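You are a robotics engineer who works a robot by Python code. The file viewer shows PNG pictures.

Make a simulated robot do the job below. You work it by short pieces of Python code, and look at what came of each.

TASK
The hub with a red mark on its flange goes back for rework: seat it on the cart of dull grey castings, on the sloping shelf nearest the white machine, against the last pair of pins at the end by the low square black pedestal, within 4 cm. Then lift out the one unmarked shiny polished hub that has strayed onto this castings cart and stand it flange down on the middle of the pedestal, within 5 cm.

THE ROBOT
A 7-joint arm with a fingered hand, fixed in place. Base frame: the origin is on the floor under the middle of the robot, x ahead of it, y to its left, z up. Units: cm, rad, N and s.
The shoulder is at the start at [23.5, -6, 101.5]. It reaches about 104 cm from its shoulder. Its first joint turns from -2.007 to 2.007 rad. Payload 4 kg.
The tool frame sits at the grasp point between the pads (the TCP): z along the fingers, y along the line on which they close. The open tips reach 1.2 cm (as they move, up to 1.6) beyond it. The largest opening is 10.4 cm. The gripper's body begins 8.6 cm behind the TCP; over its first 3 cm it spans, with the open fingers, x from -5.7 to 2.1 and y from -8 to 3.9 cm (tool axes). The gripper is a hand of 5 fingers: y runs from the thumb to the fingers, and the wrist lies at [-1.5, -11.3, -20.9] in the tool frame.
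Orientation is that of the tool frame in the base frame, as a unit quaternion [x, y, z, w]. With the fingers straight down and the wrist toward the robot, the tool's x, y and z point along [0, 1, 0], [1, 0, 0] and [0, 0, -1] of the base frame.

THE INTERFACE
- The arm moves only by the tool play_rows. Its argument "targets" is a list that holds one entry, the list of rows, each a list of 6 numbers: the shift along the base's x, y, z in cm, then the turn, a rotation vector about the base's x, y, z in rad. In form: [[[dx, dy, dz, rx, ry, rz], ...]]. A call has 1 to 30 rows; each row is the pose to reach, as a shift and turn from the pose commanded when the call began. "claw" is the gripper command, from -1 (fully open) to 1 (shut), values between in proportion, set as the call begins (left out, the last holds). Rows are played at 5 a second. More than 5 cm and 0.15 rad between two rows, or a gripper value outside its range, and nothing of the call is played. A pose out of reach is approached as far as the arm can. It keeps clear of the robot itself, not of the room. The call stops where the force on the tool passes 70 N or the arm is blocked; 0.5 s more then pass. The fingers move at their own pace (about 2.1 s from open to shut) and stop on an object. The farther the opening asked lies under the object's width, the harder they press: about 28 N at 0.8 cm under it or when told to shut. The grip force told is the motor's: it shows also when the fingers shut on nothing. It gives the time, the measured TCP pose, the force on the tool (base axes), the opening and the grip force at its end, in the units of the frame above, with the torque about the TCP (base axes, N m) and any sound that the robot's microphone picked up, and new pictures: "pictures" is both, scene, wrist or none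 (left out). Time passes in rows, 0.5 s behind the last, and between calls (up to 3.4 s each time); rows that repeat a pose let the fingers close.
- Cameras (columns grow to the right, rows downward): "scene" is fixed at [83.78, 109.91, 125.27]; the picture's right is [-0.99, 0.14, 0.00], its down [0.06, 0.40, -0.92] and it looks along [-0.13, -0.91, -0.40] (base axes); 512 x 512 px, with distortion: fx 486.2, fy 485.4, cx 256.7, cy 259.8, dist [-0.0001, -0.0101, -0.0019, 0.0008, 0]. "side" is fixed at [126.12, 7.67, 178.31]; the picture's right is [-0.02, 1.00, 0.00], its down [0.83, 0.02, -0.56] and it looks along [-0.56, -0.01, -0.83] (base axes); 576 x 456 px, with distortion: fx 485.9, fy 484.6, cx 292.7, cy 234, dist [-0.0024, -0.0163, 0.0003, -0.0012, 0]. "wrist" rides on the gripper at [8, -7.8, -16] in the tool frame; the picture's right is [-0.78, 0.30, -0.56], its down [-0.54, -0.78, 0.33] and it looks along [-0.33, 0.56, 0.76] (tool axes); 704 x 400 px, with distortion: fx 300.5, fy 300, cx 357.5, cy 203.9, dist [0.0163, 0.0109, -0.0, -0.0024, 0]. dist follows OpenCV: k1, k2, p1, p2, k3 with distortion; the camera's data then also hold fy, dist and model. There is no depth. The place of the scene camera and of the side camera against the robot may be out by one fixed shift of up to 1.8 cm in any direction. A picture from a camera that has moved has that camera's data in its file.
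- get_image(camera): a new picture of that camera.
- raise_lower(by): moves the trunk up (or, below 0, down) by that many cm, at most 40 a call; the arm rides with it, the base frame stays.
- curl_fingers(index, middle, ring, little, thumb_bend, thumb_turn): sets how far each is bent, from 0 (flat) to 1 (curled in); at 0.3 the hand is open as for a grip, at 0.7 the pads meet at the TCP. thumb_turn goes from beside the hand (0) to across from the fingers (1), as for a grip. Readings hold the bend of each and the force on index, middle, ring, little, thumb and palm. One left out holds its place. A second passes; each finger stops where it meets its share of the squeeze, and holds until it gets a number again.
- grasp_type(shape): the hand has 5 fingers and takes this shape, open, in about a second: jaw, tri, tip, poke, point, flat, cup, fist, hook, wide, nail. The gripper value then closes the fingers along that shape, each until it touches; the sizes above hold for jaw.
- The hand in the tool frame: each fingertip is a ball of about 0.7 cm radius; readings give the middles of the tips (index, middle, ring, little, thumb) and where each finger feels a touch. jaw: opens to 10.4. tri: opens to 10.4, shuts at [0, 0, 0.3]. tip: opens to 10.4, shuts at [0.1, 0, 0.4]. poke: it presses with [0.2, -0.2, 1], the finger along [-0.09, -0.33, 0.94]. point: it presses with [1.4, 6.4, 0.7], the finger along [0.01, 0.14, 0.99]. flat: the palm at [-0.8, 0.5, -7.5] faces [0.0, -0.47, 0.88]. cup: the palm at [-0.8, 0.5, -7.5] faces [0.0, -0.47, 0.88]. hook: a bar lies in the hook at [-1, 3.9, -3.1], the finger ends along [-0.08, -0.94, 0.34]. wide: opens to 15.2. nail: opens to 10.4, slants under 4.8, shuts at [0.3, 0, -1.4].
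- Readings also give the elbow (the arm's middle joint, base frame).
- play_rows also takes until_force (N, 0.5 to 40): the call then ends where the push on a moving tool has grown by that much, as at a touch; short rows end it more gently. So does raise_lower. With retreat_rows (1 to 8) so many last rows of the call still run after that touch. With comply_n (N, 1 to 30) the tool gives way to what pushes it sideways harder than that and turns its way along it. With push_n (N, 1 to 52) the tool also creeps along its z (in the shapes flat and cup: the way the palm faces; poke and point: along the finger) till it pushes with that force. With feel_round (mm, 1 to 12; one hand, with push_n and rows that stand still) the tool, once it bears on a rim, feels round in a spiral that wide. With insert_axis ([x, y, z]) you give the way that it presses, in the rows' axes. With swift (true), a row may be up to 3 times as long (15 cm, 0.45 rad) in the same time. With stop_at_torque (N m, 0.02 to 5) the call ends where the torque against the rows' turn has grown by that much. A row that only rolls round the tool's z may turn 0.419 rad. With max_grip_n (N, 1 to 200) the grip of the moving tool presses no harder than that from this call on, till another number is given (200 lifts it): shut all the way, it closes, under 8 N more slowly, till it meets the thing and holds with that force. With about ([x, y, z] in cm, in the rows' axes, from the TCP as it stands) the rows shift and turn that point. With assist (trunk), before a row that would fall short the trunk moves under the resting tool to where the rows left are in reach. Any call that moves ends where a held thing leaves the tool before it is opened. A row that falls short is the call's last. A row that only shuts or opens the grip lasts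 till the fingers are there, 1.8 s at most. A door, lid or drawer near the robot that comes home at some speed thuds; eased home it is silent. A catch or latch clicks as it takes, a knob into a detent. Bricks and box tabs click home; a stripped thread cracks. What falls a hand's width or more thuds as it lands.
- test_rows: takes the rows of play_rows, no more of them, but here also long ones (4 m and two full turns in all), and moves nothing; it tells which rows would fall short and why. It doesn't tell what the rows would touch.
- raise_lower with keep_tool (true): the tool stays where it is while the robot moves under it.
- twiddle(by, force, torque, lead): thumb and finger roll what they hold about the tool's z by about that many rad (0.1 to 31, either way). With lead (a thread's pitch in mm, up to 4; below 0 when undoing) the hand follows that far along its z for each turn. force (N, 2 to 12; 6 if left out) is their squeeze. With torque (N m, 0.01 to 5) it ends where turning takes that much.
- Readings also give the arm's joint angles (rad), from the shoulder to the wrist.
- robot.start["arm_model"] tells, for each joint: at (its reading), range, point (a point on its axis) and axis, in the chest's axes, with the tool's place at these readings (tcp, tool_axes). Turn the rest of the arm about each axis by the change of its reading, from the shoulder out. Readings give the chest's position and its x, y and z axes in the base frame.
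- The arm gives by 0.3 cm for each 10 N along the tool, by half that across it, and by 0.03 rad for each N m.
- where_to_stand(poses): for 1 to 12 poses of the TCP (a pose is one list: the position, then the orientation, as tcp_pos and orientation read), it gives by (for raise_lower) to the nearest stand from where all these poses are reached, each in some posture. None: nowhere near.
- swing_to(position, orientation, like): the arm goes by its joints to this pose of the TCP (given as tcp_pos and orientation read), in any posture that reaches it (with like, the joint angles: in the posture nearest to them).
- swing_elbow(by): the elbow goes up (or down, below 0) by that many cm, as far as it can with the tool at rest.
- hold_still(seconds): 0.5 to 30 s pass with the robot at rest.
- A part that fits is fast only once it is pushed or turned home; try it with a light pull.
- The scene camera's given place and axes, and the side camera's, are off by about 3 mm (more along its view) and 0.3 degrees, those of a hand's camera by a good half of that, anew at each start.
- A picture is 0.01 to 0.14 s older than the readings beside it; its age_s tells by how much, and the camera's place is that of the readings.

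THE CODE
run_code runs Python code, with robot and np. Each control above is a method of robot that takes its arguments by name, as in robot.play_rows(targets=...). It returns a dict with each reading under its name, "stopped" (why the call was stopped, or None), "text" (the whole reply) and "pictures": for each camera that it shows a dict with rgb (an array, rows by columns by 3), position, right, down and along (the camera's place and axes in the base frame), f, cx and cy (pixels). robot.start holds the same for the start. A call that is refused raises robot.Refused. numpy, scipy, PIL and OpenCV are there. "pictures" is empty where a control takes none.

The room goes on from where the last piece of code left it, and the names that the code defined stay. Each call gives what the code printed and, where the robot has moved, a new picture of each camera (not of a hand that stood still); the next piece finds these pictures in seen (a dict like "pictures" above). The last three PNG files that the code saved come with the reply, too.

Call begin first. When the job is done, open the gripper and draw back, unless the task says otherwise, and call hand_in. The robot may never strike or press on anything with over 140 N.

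Request:
begin()

```text
The code runs in /workdir/runs/start0.
time_s: 0.0
tcp_pos: [67.1, -30.68, 118.25]
orientation: [0.707, 0.707, 0.0, 0.0]
wrist_force: [0.0, -0.3, 0.0]
wrist_torque: [0.0, 0.03, 0.0]
grip_width: 10.34
grasp_force: 0.0
shape: jaw
bend: [0.3, 0.3, 0.3, 0.3, 0.3, 0.97]
finger forces: [0.0, 0.1, 0.0, 0.0, 0.1, 0.2]
fingertips: [[0.67, 5.82, 0.21], [-1.02, 5.88, 0.37], [-2.8, 5.92, 0.03], [-4.33, 5.62, -1.92], [0.01, -5.92, 0.21]]
joint angles: [0.44, -0.003, -0.243, 1.805, 0.515, 0.88, -0.922]
elbow: [26.64, -8.38, 144.01]
trunk travel left (down, up): [-55.0, 36.0]
chest position: [23.67, -0.06, 101.45]
chest axes: [[1.0, 0.0004, -0.0008], [-0.0004, 1.0, 0.0005], [0.0008, -0.0005, 1.0]]
at 0 s; pictures: scene, wrist, side
```

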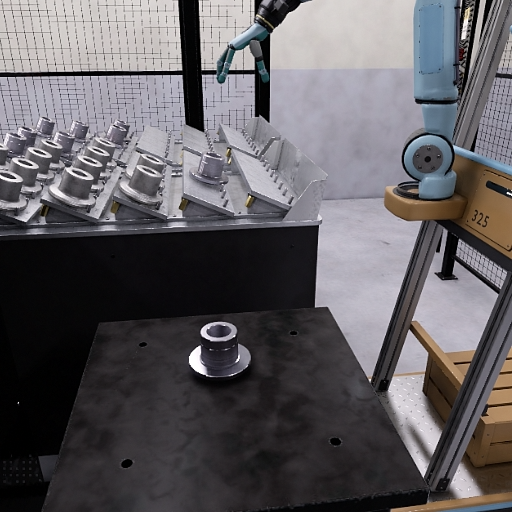

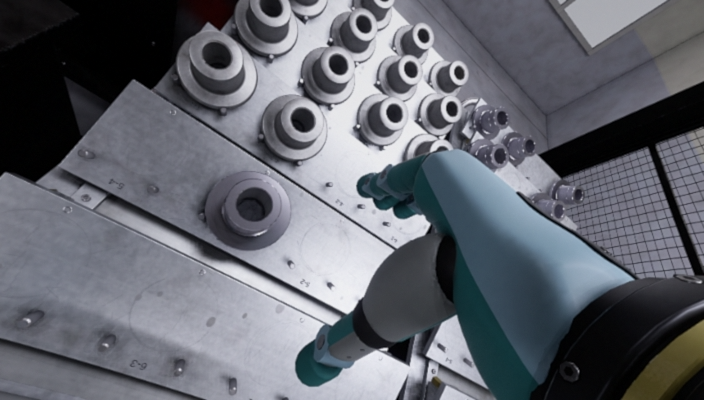

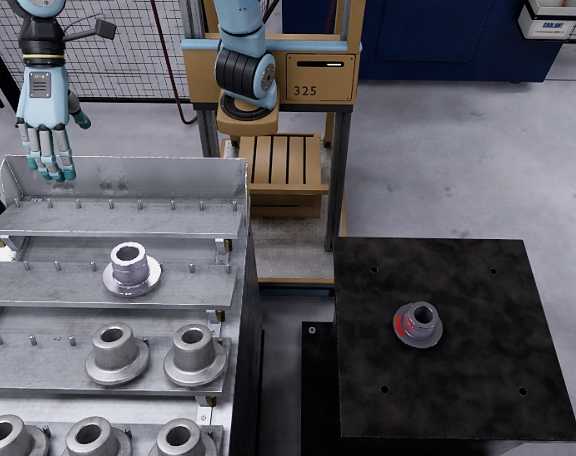

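```python
import cv2
from PIL import Image
S=robot.start
print(S.keys())
for k,v in S.items():
    if k not in('pictures','text'): print(k,v)
for c,p in S['pictures'].items():
    print(c,{k:v for k,v in p.items() if k!='rgb'})
def up(p,name,box=None,s=2):
    im=Image.fromarray(p['rgb'] if isinstance(p,dict) else p)
    if box: im=im.crop(box)
    im=im.resize((int(im.width*s),int(im.height*s)),Image.BICUBIC); im.save(name)
up(S['pictures']['scene'],'a.png',s=2.4)
up(S['pictures']['side'],'b.png',s=2.4)
up(S['pictures']['wrist'],'c.png',s=2)
```

```text
dict_keys(['stopped', 'text', 'time_s', 'tcp_pos', 'orientation', 'wrist_force', 'wrist_torque', 'grip_width', 'grasp_force', 'shape', 'bend', 'finger forces', 'fingertips', 'joint angles', 'elbow', 'trunk travel left (down, up)', 'chest position', 'chest axes', 'pictures', 'arm_model'])
stopped None
time_s 0.0
tcp_pos [67.1, -30.68, 118.25]
orientation [0.707, 0.707, 0.0, 0.0]
wrist_force [0.0, -0.3, 0.0]
wrist_torque [0.0, 0.03, 0.0]
grip_width 10.34
grasp_force 0.0
shape jaw
bend [0.3, 0.3, 0.3, 0.3, 0.3, 0.97]
finger forces [0.0, 0.1, 0.0, 0.0, 0.1, 0.2]
fingertips [[0.67, 5.82, 0.21], [-1.02, 5.88, 0.37], [-2.8, 5.92, 0.03], [-4.33, 5.62, -1.92], [0.01, -5.92, 0.21]]
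joint angles [0.44, -0.003, -0.243, 1.805, 0.515, 0.88, -0.922]
elbow [26.64, -8.38, 144.01]
trunk travel left (down, up) [-55.0, 36.0]
chest position [23.67, -0.06, 101.45]
chest axes [[1.0, 0.0004, -0.0008], [-0.0004, 1.0, 0.0005], [0.0008, -0.0005, 1.0]]
arm_model {'at': [0.44035, -0.00314, -0.2419, 1.8045, 0.51417, 0.87982, -0.92188], 'range': [[-1.95477, 1.95477], [-0.31416, 2.70526], [-2.56563, 2.56563], [0.03491, 2.56563], [-2.86234, 2.86234], [-2.00713, 2.00713], [-3.00197, 3.00197]], 'point': [[-0.07, -5.95, -9.94], [-0.08, -5.95, 0.06], [-0.13, -5.93, 12.78], [2.87, -8.4, 42.47], [12.67, -16.36, 43.63], [32.0, -32.05, 37.81], [36.21, -32.06, 32.22]], 'axis': [[0.0008, -0.0005, -1.0], [0.4263, 0.9046, -0.0001], [-0.0037, 0.0019, 1.0], [0.6306, 0.7761, 0.0009], [0.7559, -0.6139, -0.2277], [0.6357, 0.6048, 0.4797], [0.6025, -0.0002, -0.7982]], 'slides': [False, False, False, False, False, False, False], 'tcp': [43.36, -30.56, 16.9], 'tool_axes': [[-0.0003, 1.0, -0.0005], [1.0, 0.0003, 0.0008], [0.0008, -0.0005, -1.0]]}
scene {'position': array([ 83.78, 109.91, 125.27]), 'right': array([-0.9896,  0.1436,  0.    ]), 'down': array([ 0.0579,  0.3988, -0.9152]), 'along': array([-0.1315, -0.9057, -0.403 ]), 'f': 486.2, 'cx': 256.7, 'cy': 259.8, 'fy': 485.4, 'dist': array([-0.0001, -0.0101, -0.0019,  0.0008,  0.    ]), 'model': 'radial', 'age_s': 0.045}
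wrist {'position': array([ 59.33, -22.66, 134.18]), 'right': array([ 0.2975, -0.7757,  0.5565]), 'down': array([-0.7764, -0.5359, -0.3318]), 'along': array([ 0.5556, -0.3334, -0.7617]), 'f': 300.5, 'cx': 357.5, 'cy': 203.9, 'fy': 300.0, 'dist': array([ 0.0163,  0.0109, -0.    , -0.0024,  0.    ]), 'model': 'radial', 'age_s': 0.035}
side {'position': array([126.12,   7.67, 178.31]), 'right': array([-0.0196,  0.9998,  0.    ]), 'down': array([ 0.8272,  0.0162, -0.5617]), 'along': array([-0.5616, -0.011 , -0.8274]), 'f': 485.9, 'cx': 292.7, 'cy': 234.0, 'fy': 484.6, 'dist': array([-0.0024, -0.0163,  0.0003, -0.0012,  0.    ]), 'model': 'radial', 'age_s': 0.033}
at 0 s; pictures: a.png, b.png, c.png
```

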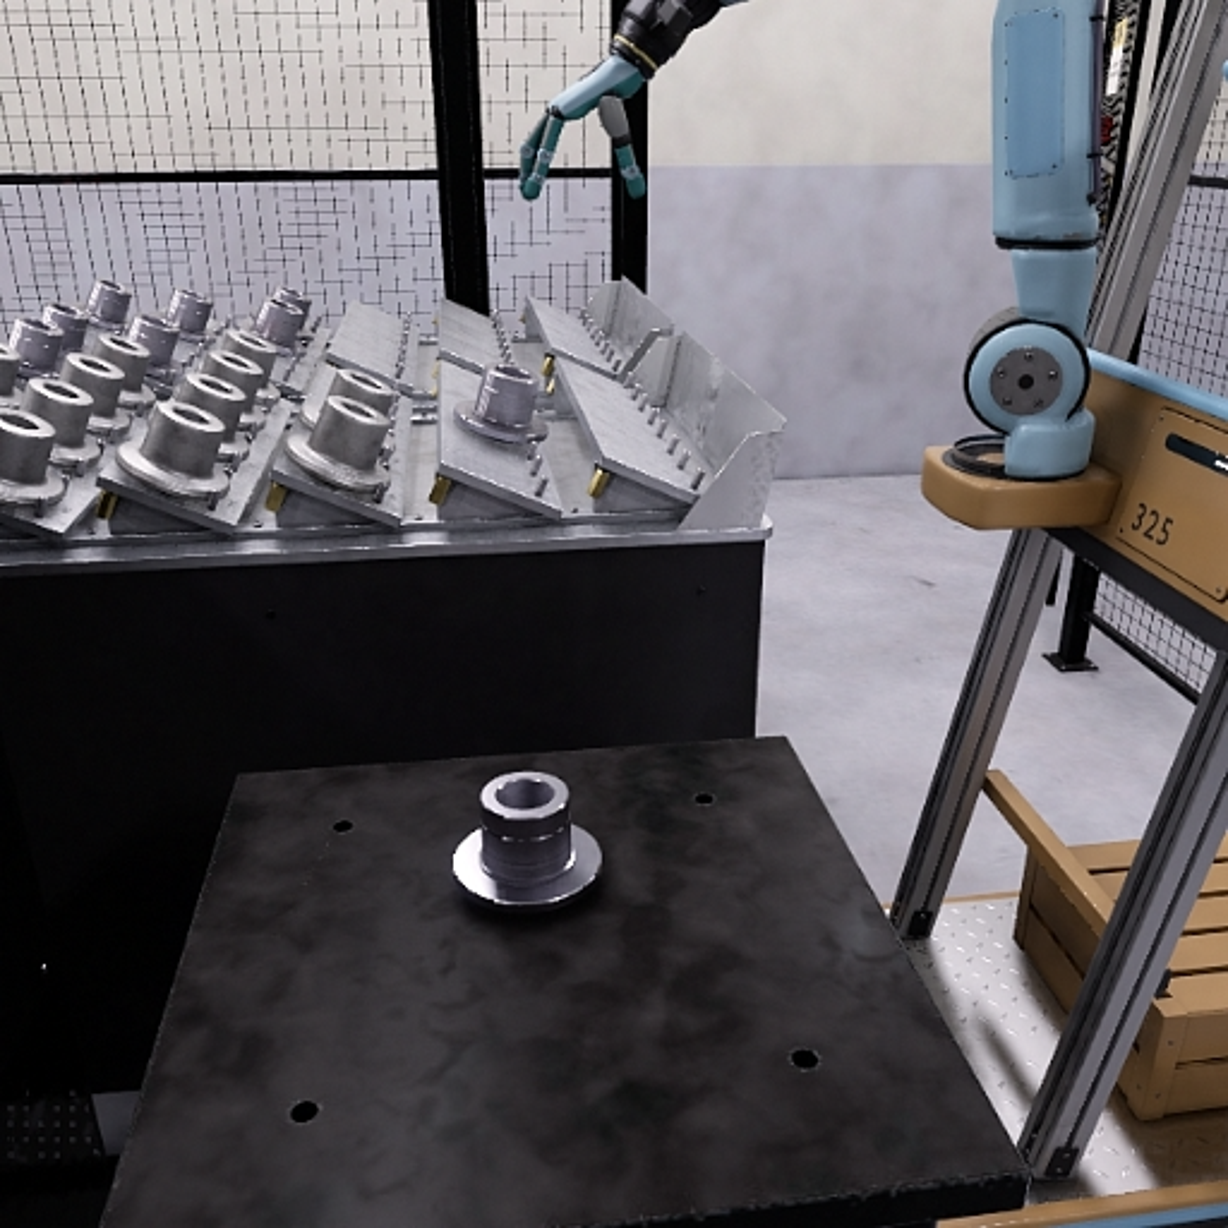

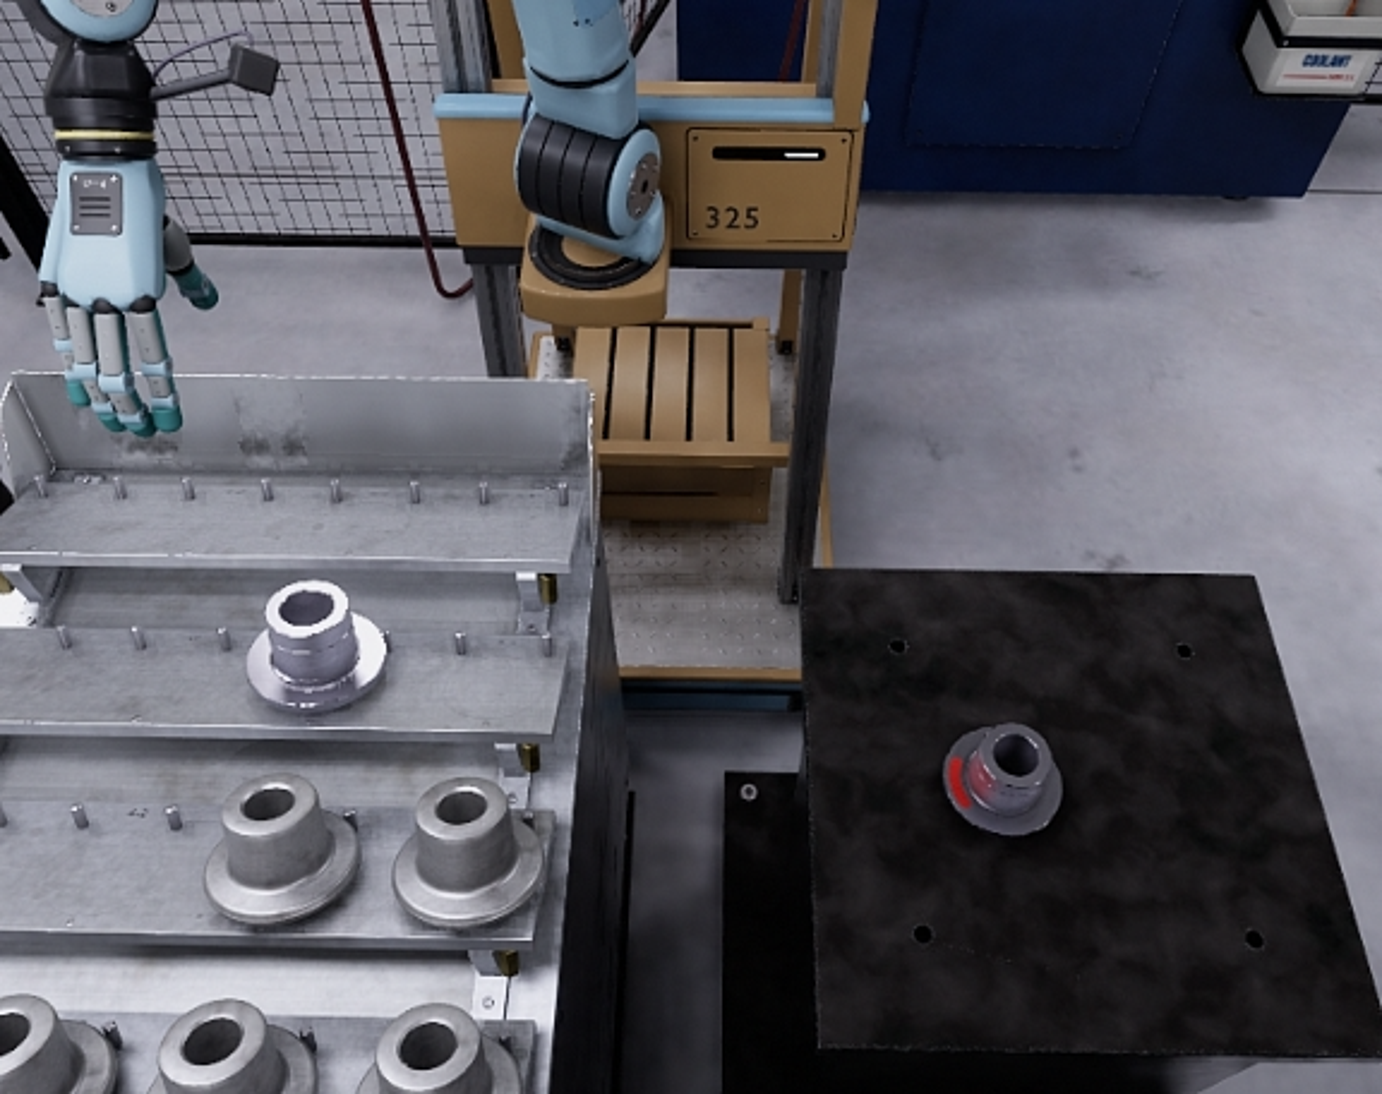

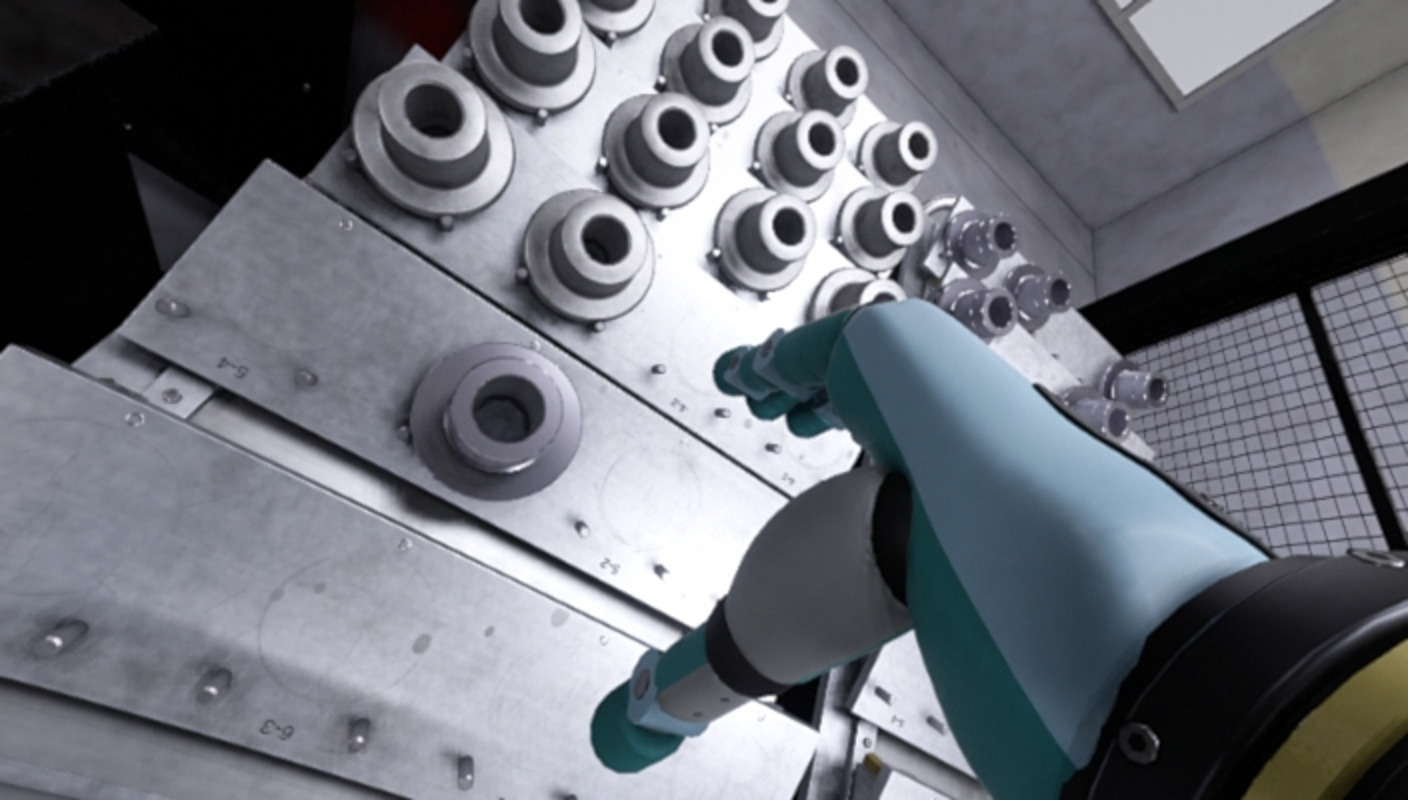

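```python
from scipy.spatial.transform import Rotation as Rot
np.set_printoptions(precision=2,suppress=True,linewidth=150)
def K(p): return np.array([[p['f'],0,p['cx']],[0,p['fy'],p['cy']],[0,0,1.]])
def Rm(p): return np.array([p['right'],p['down'],p['along']])
def ray(p,u,v):
    x=cv2.undistortPoints(np.array([[[u,v]]],float),K(p),np.array(p['dist'],float))[0,0]
    d=Rm(p).T@np.array([x[0],x[1],1.]); return np.array(p['position'],float),d/np.linalg.norm(d)
def proj(p,X):
    X=np.atleast_2d(np.array(X,float)); Xc=(X-p['position'])@Rm(p).T
    return cv2.projectPoints(Xc,np.zeros(3),np.zeros(3),K(p),np.array(p['dist'],float))[0][:,0]
def tri(obs):
    A=np.zeros((3,3));b=np.zeros(3);rs=[ray(*o) for o in obs]
    for o,d in rs:
        M=np.eye(3)-np.outer(d,d);A+=M;b+=M@o
    X=np.linalg.solve(A,b)
    return X,np.array([np.linalg.norm(np.cross(X-o,d)) for o,d in rs])
def onz(p,u,v,z):
    o,d=ray(p,u,v); return o+d*(z-o[2])/d[2]
P0=S['pictures'];sc,sd,wr=P0['scene'],P0['side'],P0['wrist']
def f(u,v,s): return ((u+.5)/s-.5,(v+.5)/s-.5)
pts={'redtop':[(sc,*f(524,793,2.4)),(sd,*f(1016,753,2.4))],
'h1':[(sc,*f(704,799,2.4)),(sd,*f(897,646,2.4))],
'h2':[(sc,*f(343,826,2.4)),(sd,*f(922,933,2.4))],
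'h3':[(sc,*f(804,1058,2.4)),(sd,*f(1185,651,2.4))],
'h4':[(sc,*f(303,1111,2.4)),(sd,*f(1254,938,2.4))],
'c1':[(sc,*f(785,737,2.4)),(sd,*f(801,568,2.4))],
'c2':[(sc,*f(238,774,2.4)),(sd,*f(818,1048,2.4))],
'c3':[(sc,*f(1030,1178,2.4)),(sd,*f(1254,575,2.4))],
'stray':[(sc,*f(512,372,2.4)),(sd,*f(307,605,2.4)),(wr,*f(508,410,2))],
'cast1':[(sc,*f(358,410,2.4)),(sd,*f(461,805,2.4)),(wr,*f(433,108,2))],
'cast2':[(sc,*f(365,379,2.4)),(sd,*f(268,801,2.4)),(wr,*f(607,238,2))],
'pin6a':[(sd,*f(563,485,2.4)),(sc,*f(700,472,2.4))],
'pin5a':[(sd,*f(547,635,2.4)),(sc,*f(544,481,2.4)),(wr,*f(163,306,2))],
}
for k,o in pts.items(): print(k,*tri(o))
up(sc,'a.png',(160,110,340,240),7)
up(sd,'b.png',(60,150,270,320),6)
```

```text
redtop [79.8  35.75 79.12] [0.17 0.17]
h1 [64.13 26.91 71.62] [0.11 0.11]
h2 [94.29 26.97 71.75] [0.08 0.08]
h3 [64.32 57.13 71.81] [0.16 0.16]
h4 [94.42 57.11 71.92] [0.22 0.22]
c1 [54.23 17.07 71.4 ] [0.11 0.11]
c2 [104.19  17.15  71.61] [0.06 0.06]
c3 [54.25 67.06 71.27] [0.24 0.24]
stray [ 76.41 -25.37  97.8 ] [0.14 0.17 0.16]
cast1 [ 93.21 -10.47  97.59] [0.36 0.24 0.36]
cast2 [ 93.23 -24.74  97.72] [0.32 0.12 0.29]
pin6a [57.84 -7.04 90.33] [0.09 0.09]
pin5a [74.48 -6.63 90.35] [0.36 0.21 0.32]
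at 0 s; pictures: a.png, b.png
```

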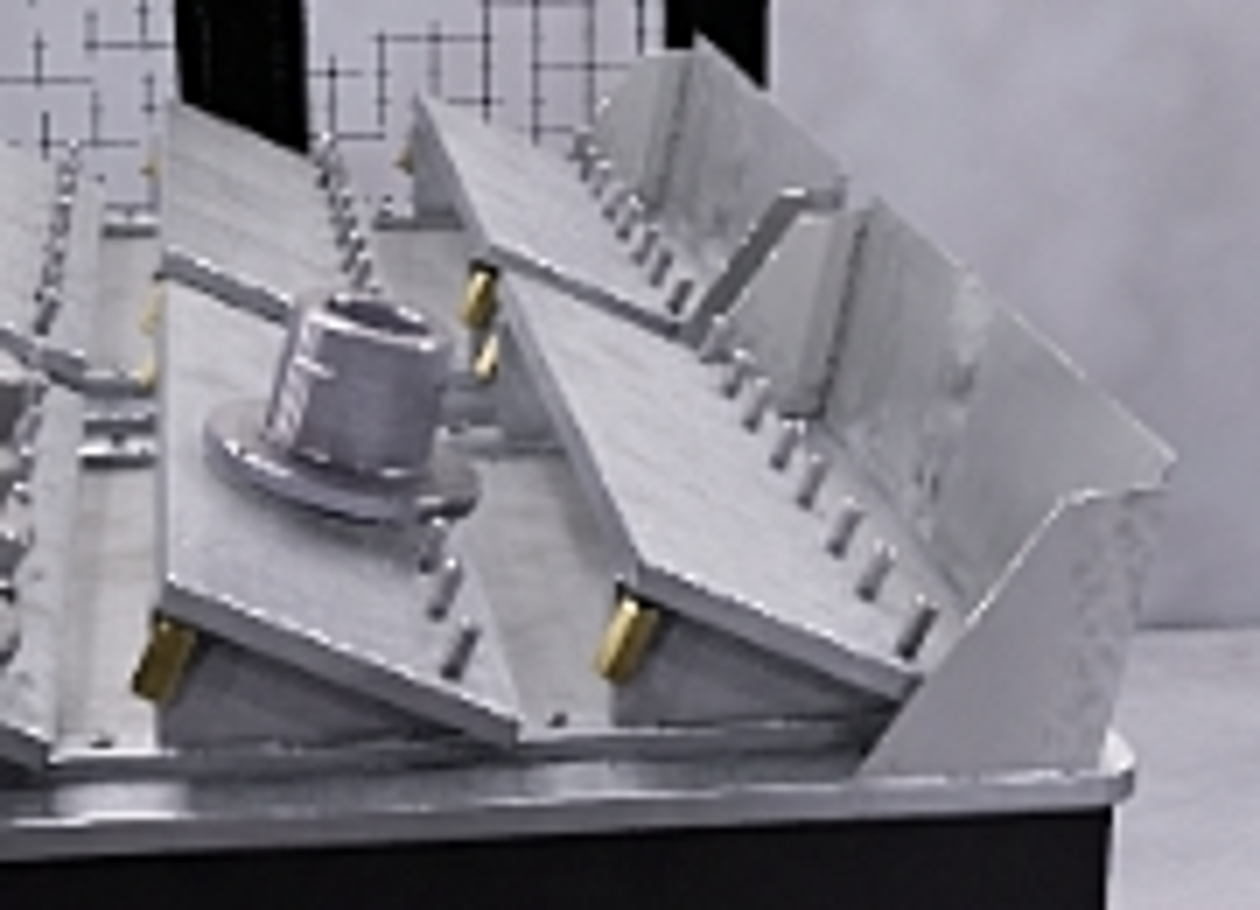

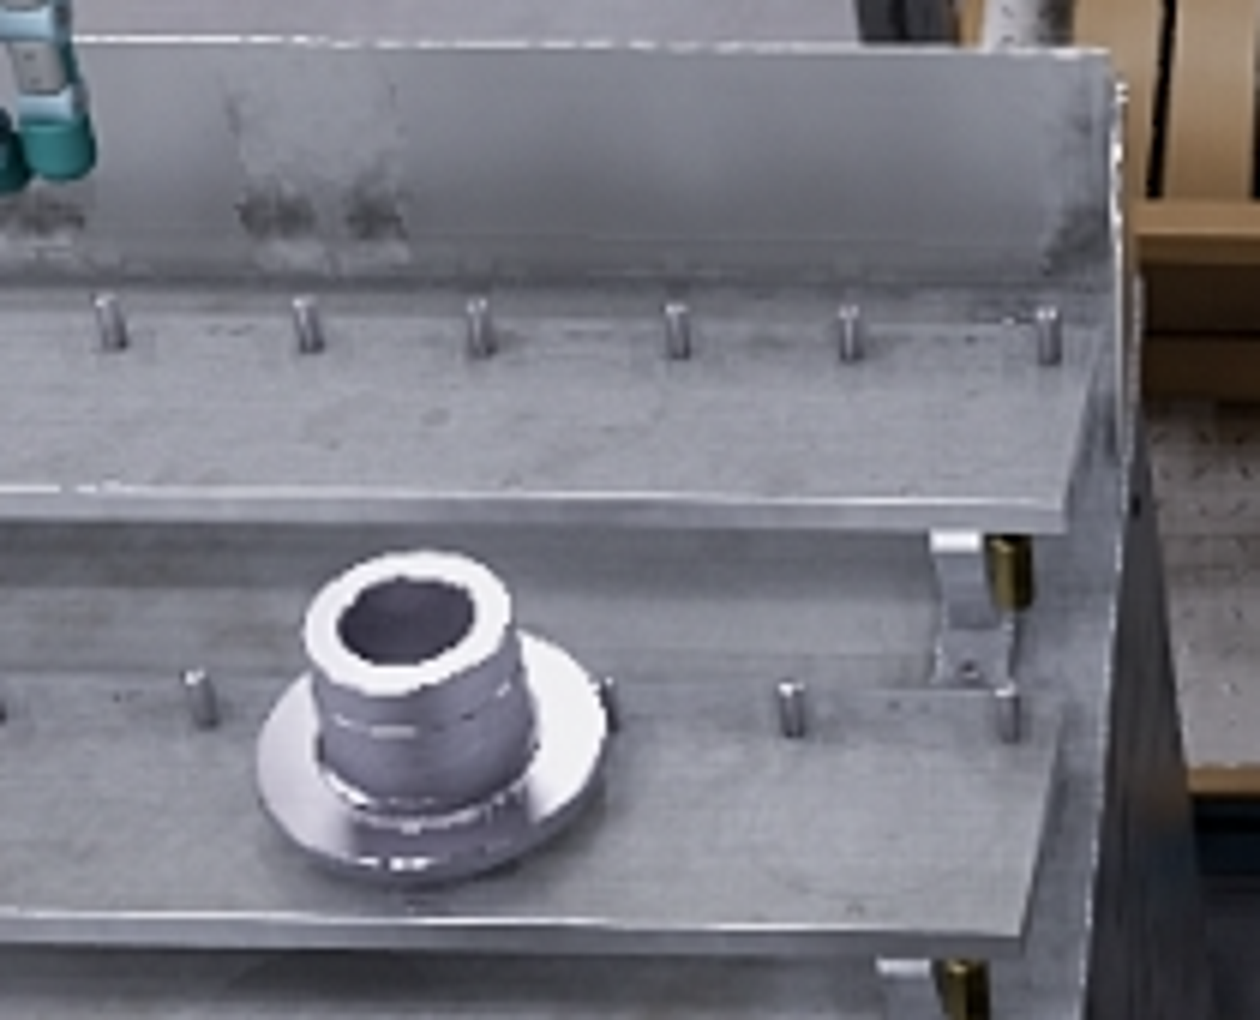

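```python
last=S
R0=Rot.from_quat([0.70710678,0.70710678,0,0])
cmd={'p':np.array(S['tcp_pos'],float),'R':Rot.from_quat(S['orientation'])}
def show(r,keys=('stopped','tcp_pos','orientation','wrist_force','wrist_torque','grip_width','grasp_force','finger forces','joint angles','elbow')):
    print(' | '.join(f"{k}={r.get(k)}" for k in keys))
def sync(r):
    cmd['p']=np.array(r['tcp_pos'],float);cmd['R']=Rot.from_quat(r['orientation'])
def mkrows(p,R,step=3.0,rstep=0.1,hold=0,smooth=True):
    d=np.array(p,float)-cmd['p']; rv=(R*cmd['R'].inv()).as_rotvec()
    n=max(1,int(np.ceil(max(np.linalg.norm(d)/step,np.linalg.norm(rv)/rstep))))
    if smooth and n>=3:
        w=np.array([.33,.67]+[1]*(n-1)+[.67,.33]); s=np.cumsum(w)/w.sum()
    else: s=np.arange(1,n+1)/n
    s=list(s)+[1]*hold
    return [list(map(float,np.r_[d*t,rv*t])) for t in s]
def go(p,R=None,step=3.0,rstep=0.1,hold=0,smooth=True,quiet=False,**kw):
    global last
    if R is None:R=cmd['R']
    rows=np.array(mkrows(p,R,step,rstep,hold,smooth)); base=np.zeros(6)
    for i in range(0,len(rows),30):
        ch=rows[i:i+30]-base; base=rows[min(i+29,len(rows)-1)]
        r=robot.play_rows(targets=[ch.tolist()],**kw); last=r
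        if r['stopped']: break
    if r['stopped'] : sync(r); print('STOP',r['text'])
    else:
        cmd['p']=np.array(p,float);cmd['R']=R
        e=np.linalg.norm(np.array(r['tcp_pos'])-p); a=(Rot.from_quat(r['orientation'])*R.inv()).magnitude()
        if e>1.0 or a>0.06: print('OFF',e,a,r['text']); sync(r)
    if not quiet: show(r)
    return r
def test(p,R):
    r=robot.test_rows(targets=[mkrows(p,R,6,0.2,smooth=False)]); print(r['text'])
def ori(yaw=0,tilt=0):  # yaw about z (deg), then tilt about base y (deg)
    return Rot.from_euler('y',tilt,degrees=True)*Rot.from_euler('z',yaw,degrees=True)*R0
print(onz(sd,450,80,0))
print(tri([(sc,160+1172/7-.5,110+458/7-.5),(sd,60+1110/6-.5,150+50/6-.5)]))
test([67,-18,114],ori(0))
test([67,10,120],ori(0))
test([75,35,120],ori(60))
```

```text
[-102.5    92.49    0.  ]
(array([49.52, -4.86, 96.09]), array([0.09, 0.09]))
every row is in reach
fingertips at the last pose, as now bent (base frame): [[72.7, -17.3, 113.7], [72.8, -19.0, 113.6], [72.8, -20.7, 114.0], [72.6, -22.2, 115.9], [61.0, -17.9, 113.8]]
every row is in reach
fingertips at the last pose, as now bent (base frame): [[72.7, 10.7, 119.7], [72.8, 9.0, 119.6], [72.8, 7.3, 120.0], [72.6, 5.8, 121.9], [61.0, 10.1, 119.8]]
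every row is in reach
fingertips at the last pose, as now bent (base frame): [[77.3, 40.4, 119.7], [78.8, 39.6, 119.6], [80.3, 38.8, 120.0], [81.5, 37.8, 121.9], [71.9, 29.9, 119.8]]
at 0 s; pictures: scene, wrist, side
```

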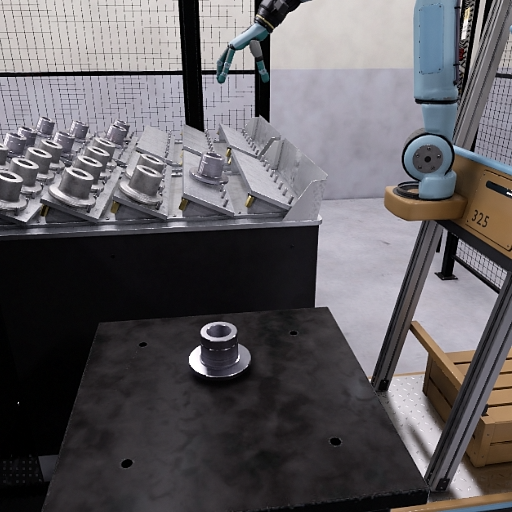

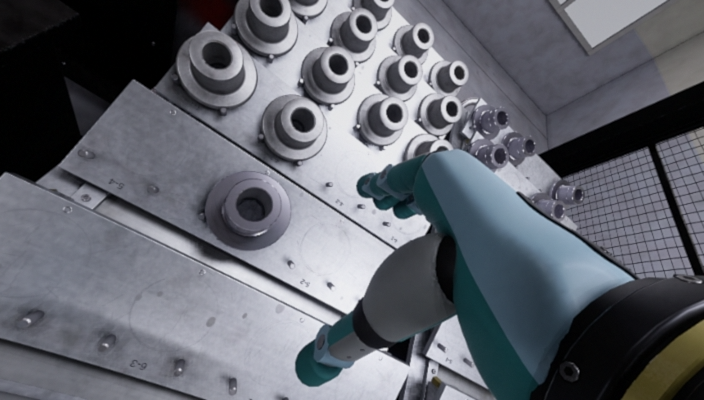

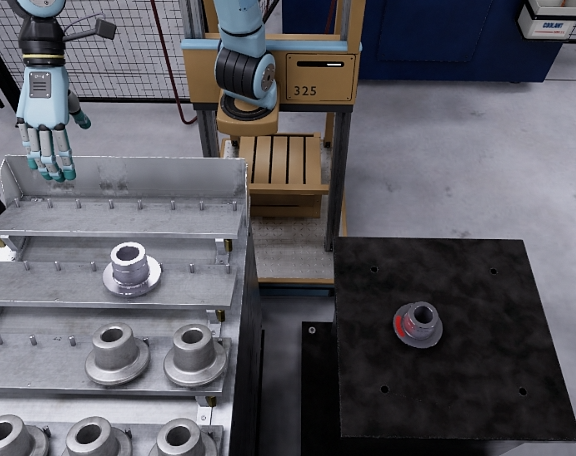

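```python
r=go([66,-16,112],ori(0),hold=1)
W1=robot.get_image(camera='wrist')['pictures']['wrist']
up(W1,'a.png',s=2)
r=go([68,-3,112],ori(0),hold=1)
W2=robot.get_image(camera='wrist')['pictures']['wrist']
up(W2,'b.png',s=2)
```

```text
stopped=None | tcp_pos=[65.84, -15.89, 111.92] | orientation=[0.707, 0.707, -0.001, 0.0] | wrist_force=[0.2, 0.0, 0.6] | wrist_torque=[0.02, -0.01, -0.01] | grip_width=10.34 | grasp_force=0.0 | finger forces=[0.0, 0.0, 0.0, 0.0, 0.0, 0.1] | joint angles=[0.319, -0.171, -0.03, 2.142, 0.372, 0.588, -0.6] | elbow=[20.26, -5.17, 143.92]
stopped=None | tcp_pos=[67.8, -3.0, 112.13] | orientation=[0.707, 0.707, -0.001, 0.0] | wrist_force=[-0.2, 0.7, -0.8] | wrist_torque=[-0.02, 0.01, -0.02] | grip_width=10.34 | grasp_force=0.1 | finger forces=[0.0, 0.1, 0.1, 0.0, 0.0, 0.0] | joint angles=[0.314, -0.182, 0.314, 2.138, 0.094, 0.534, -0.054] | elbow=[20.09, -3.64, 144.15]
at 5 s; pictures: scene, wrist, side, a.png, b.png
```

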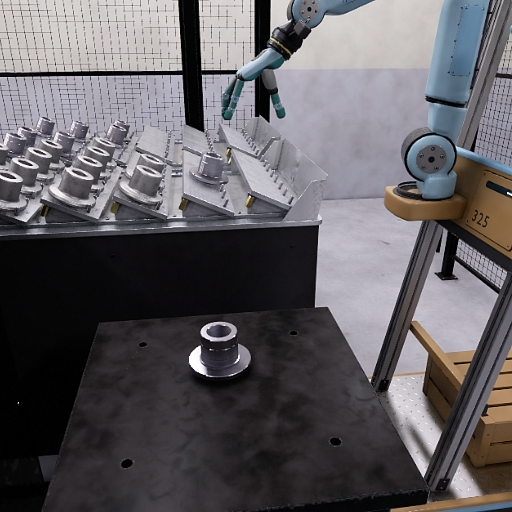

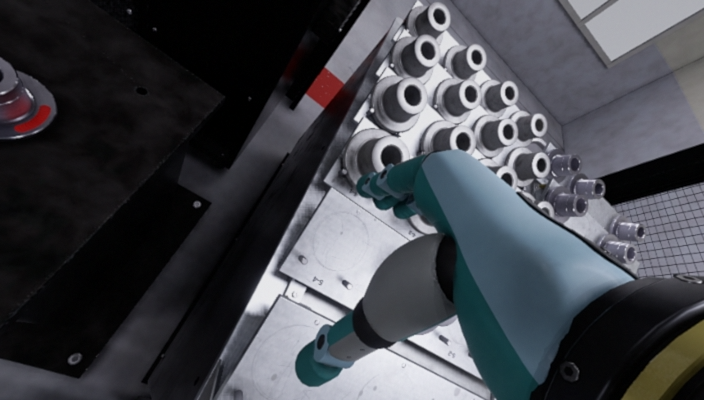

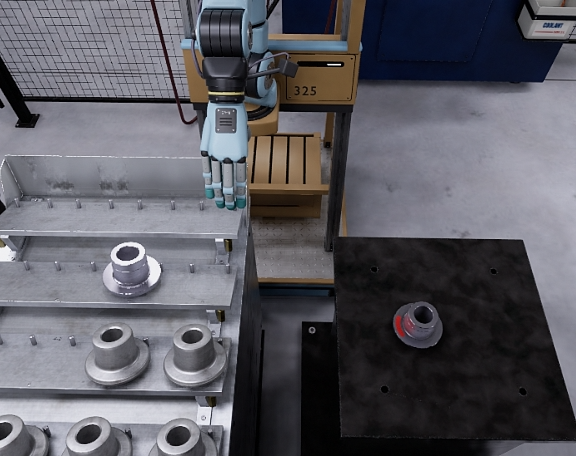

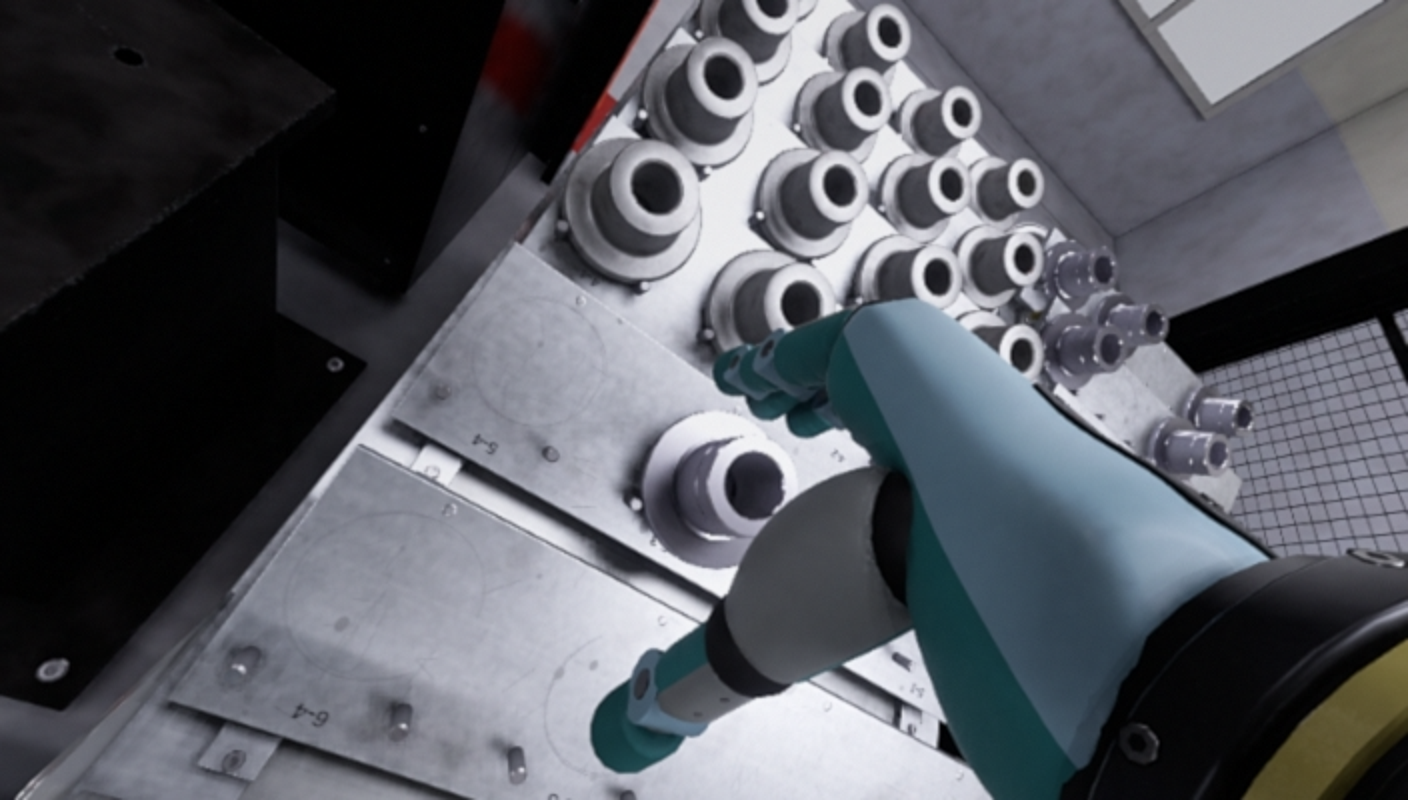

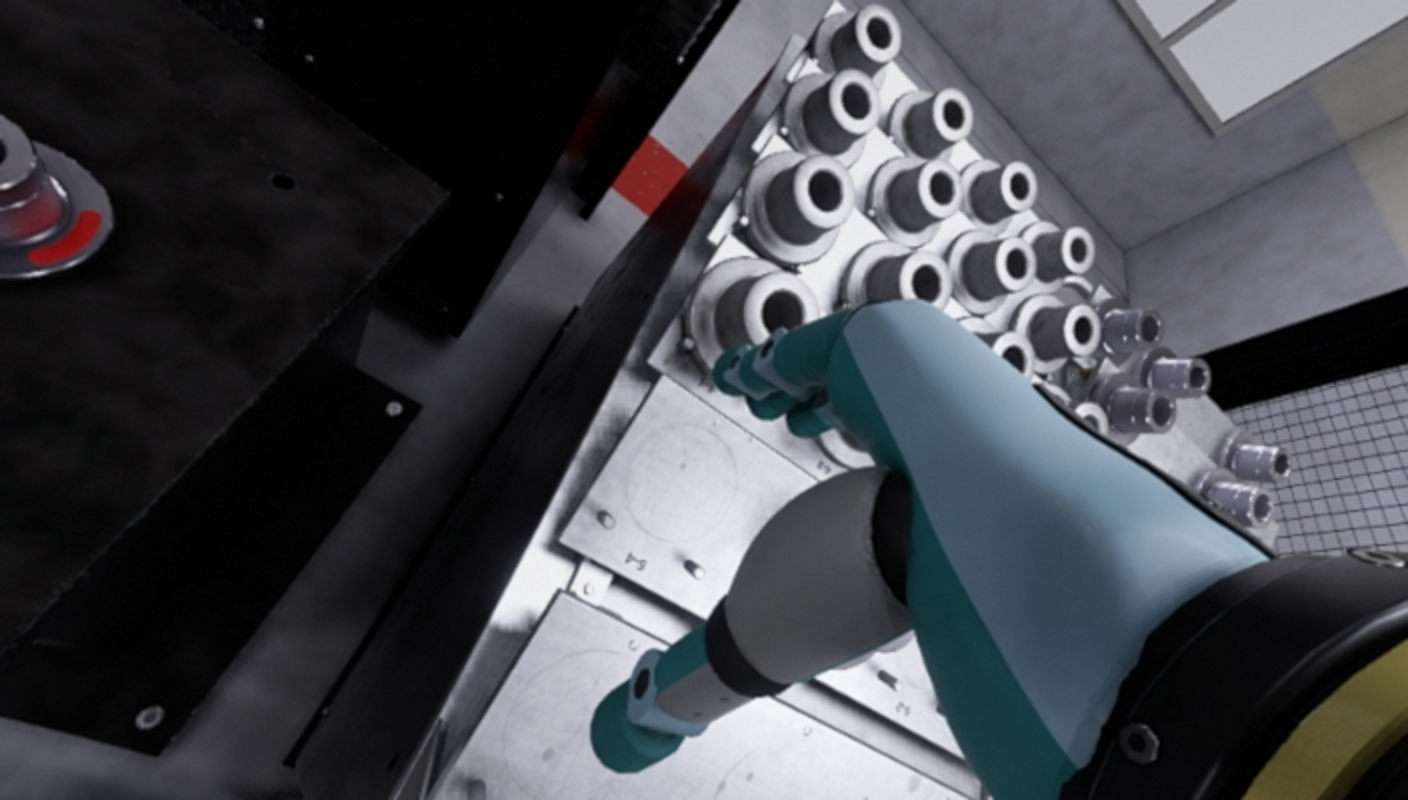

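```python
def crop(p,name,box,s,marks=None):
    from PIL import ImageDraw
    im=Image.fromarray(p['rgb']).crop(box); im=im.resize((im.width*s,im.height*s),Image.BICUBIC)
    d=ImageDraw.Draw(im)
    for x in range((box[0]//20+1)*20,box[2],20):
        X=(x-box[0]+.5)*s-.5; d.line([(X,0),(X,8)],fill=(255,255,0)); d.text((X+2,8),str(x),fill=(255,255,0))
    for y in range((box[1]//20+1)*20,box[3],20):
        Y=(y-box[1]+.5)*s-.5; d.line([(0,Y),(8,Y)],fill=(255,255,0)); d.text((10,Y-5),str(y),fill=(255,255,0))
    if marks is not None:
        for u,v in proj(p,marks):
            X=(u-box[0]+.5)*s-.5;Y=(v-box[1]+.5)*s-.5; d.ellipse([X-1.5,Y-1.5,X+1.5,Y+1.5],fill=(0,255,0))
    im.save(name)
crop(W1,'a.png',(70,160,350,400),5)
crop(wr,'b.png',(0,130,280,400),5)
crop(W2,'c.png',(200,170,480,400),5)
```

```text
at 5 s; pictures: a.png, b.png, c.png
```

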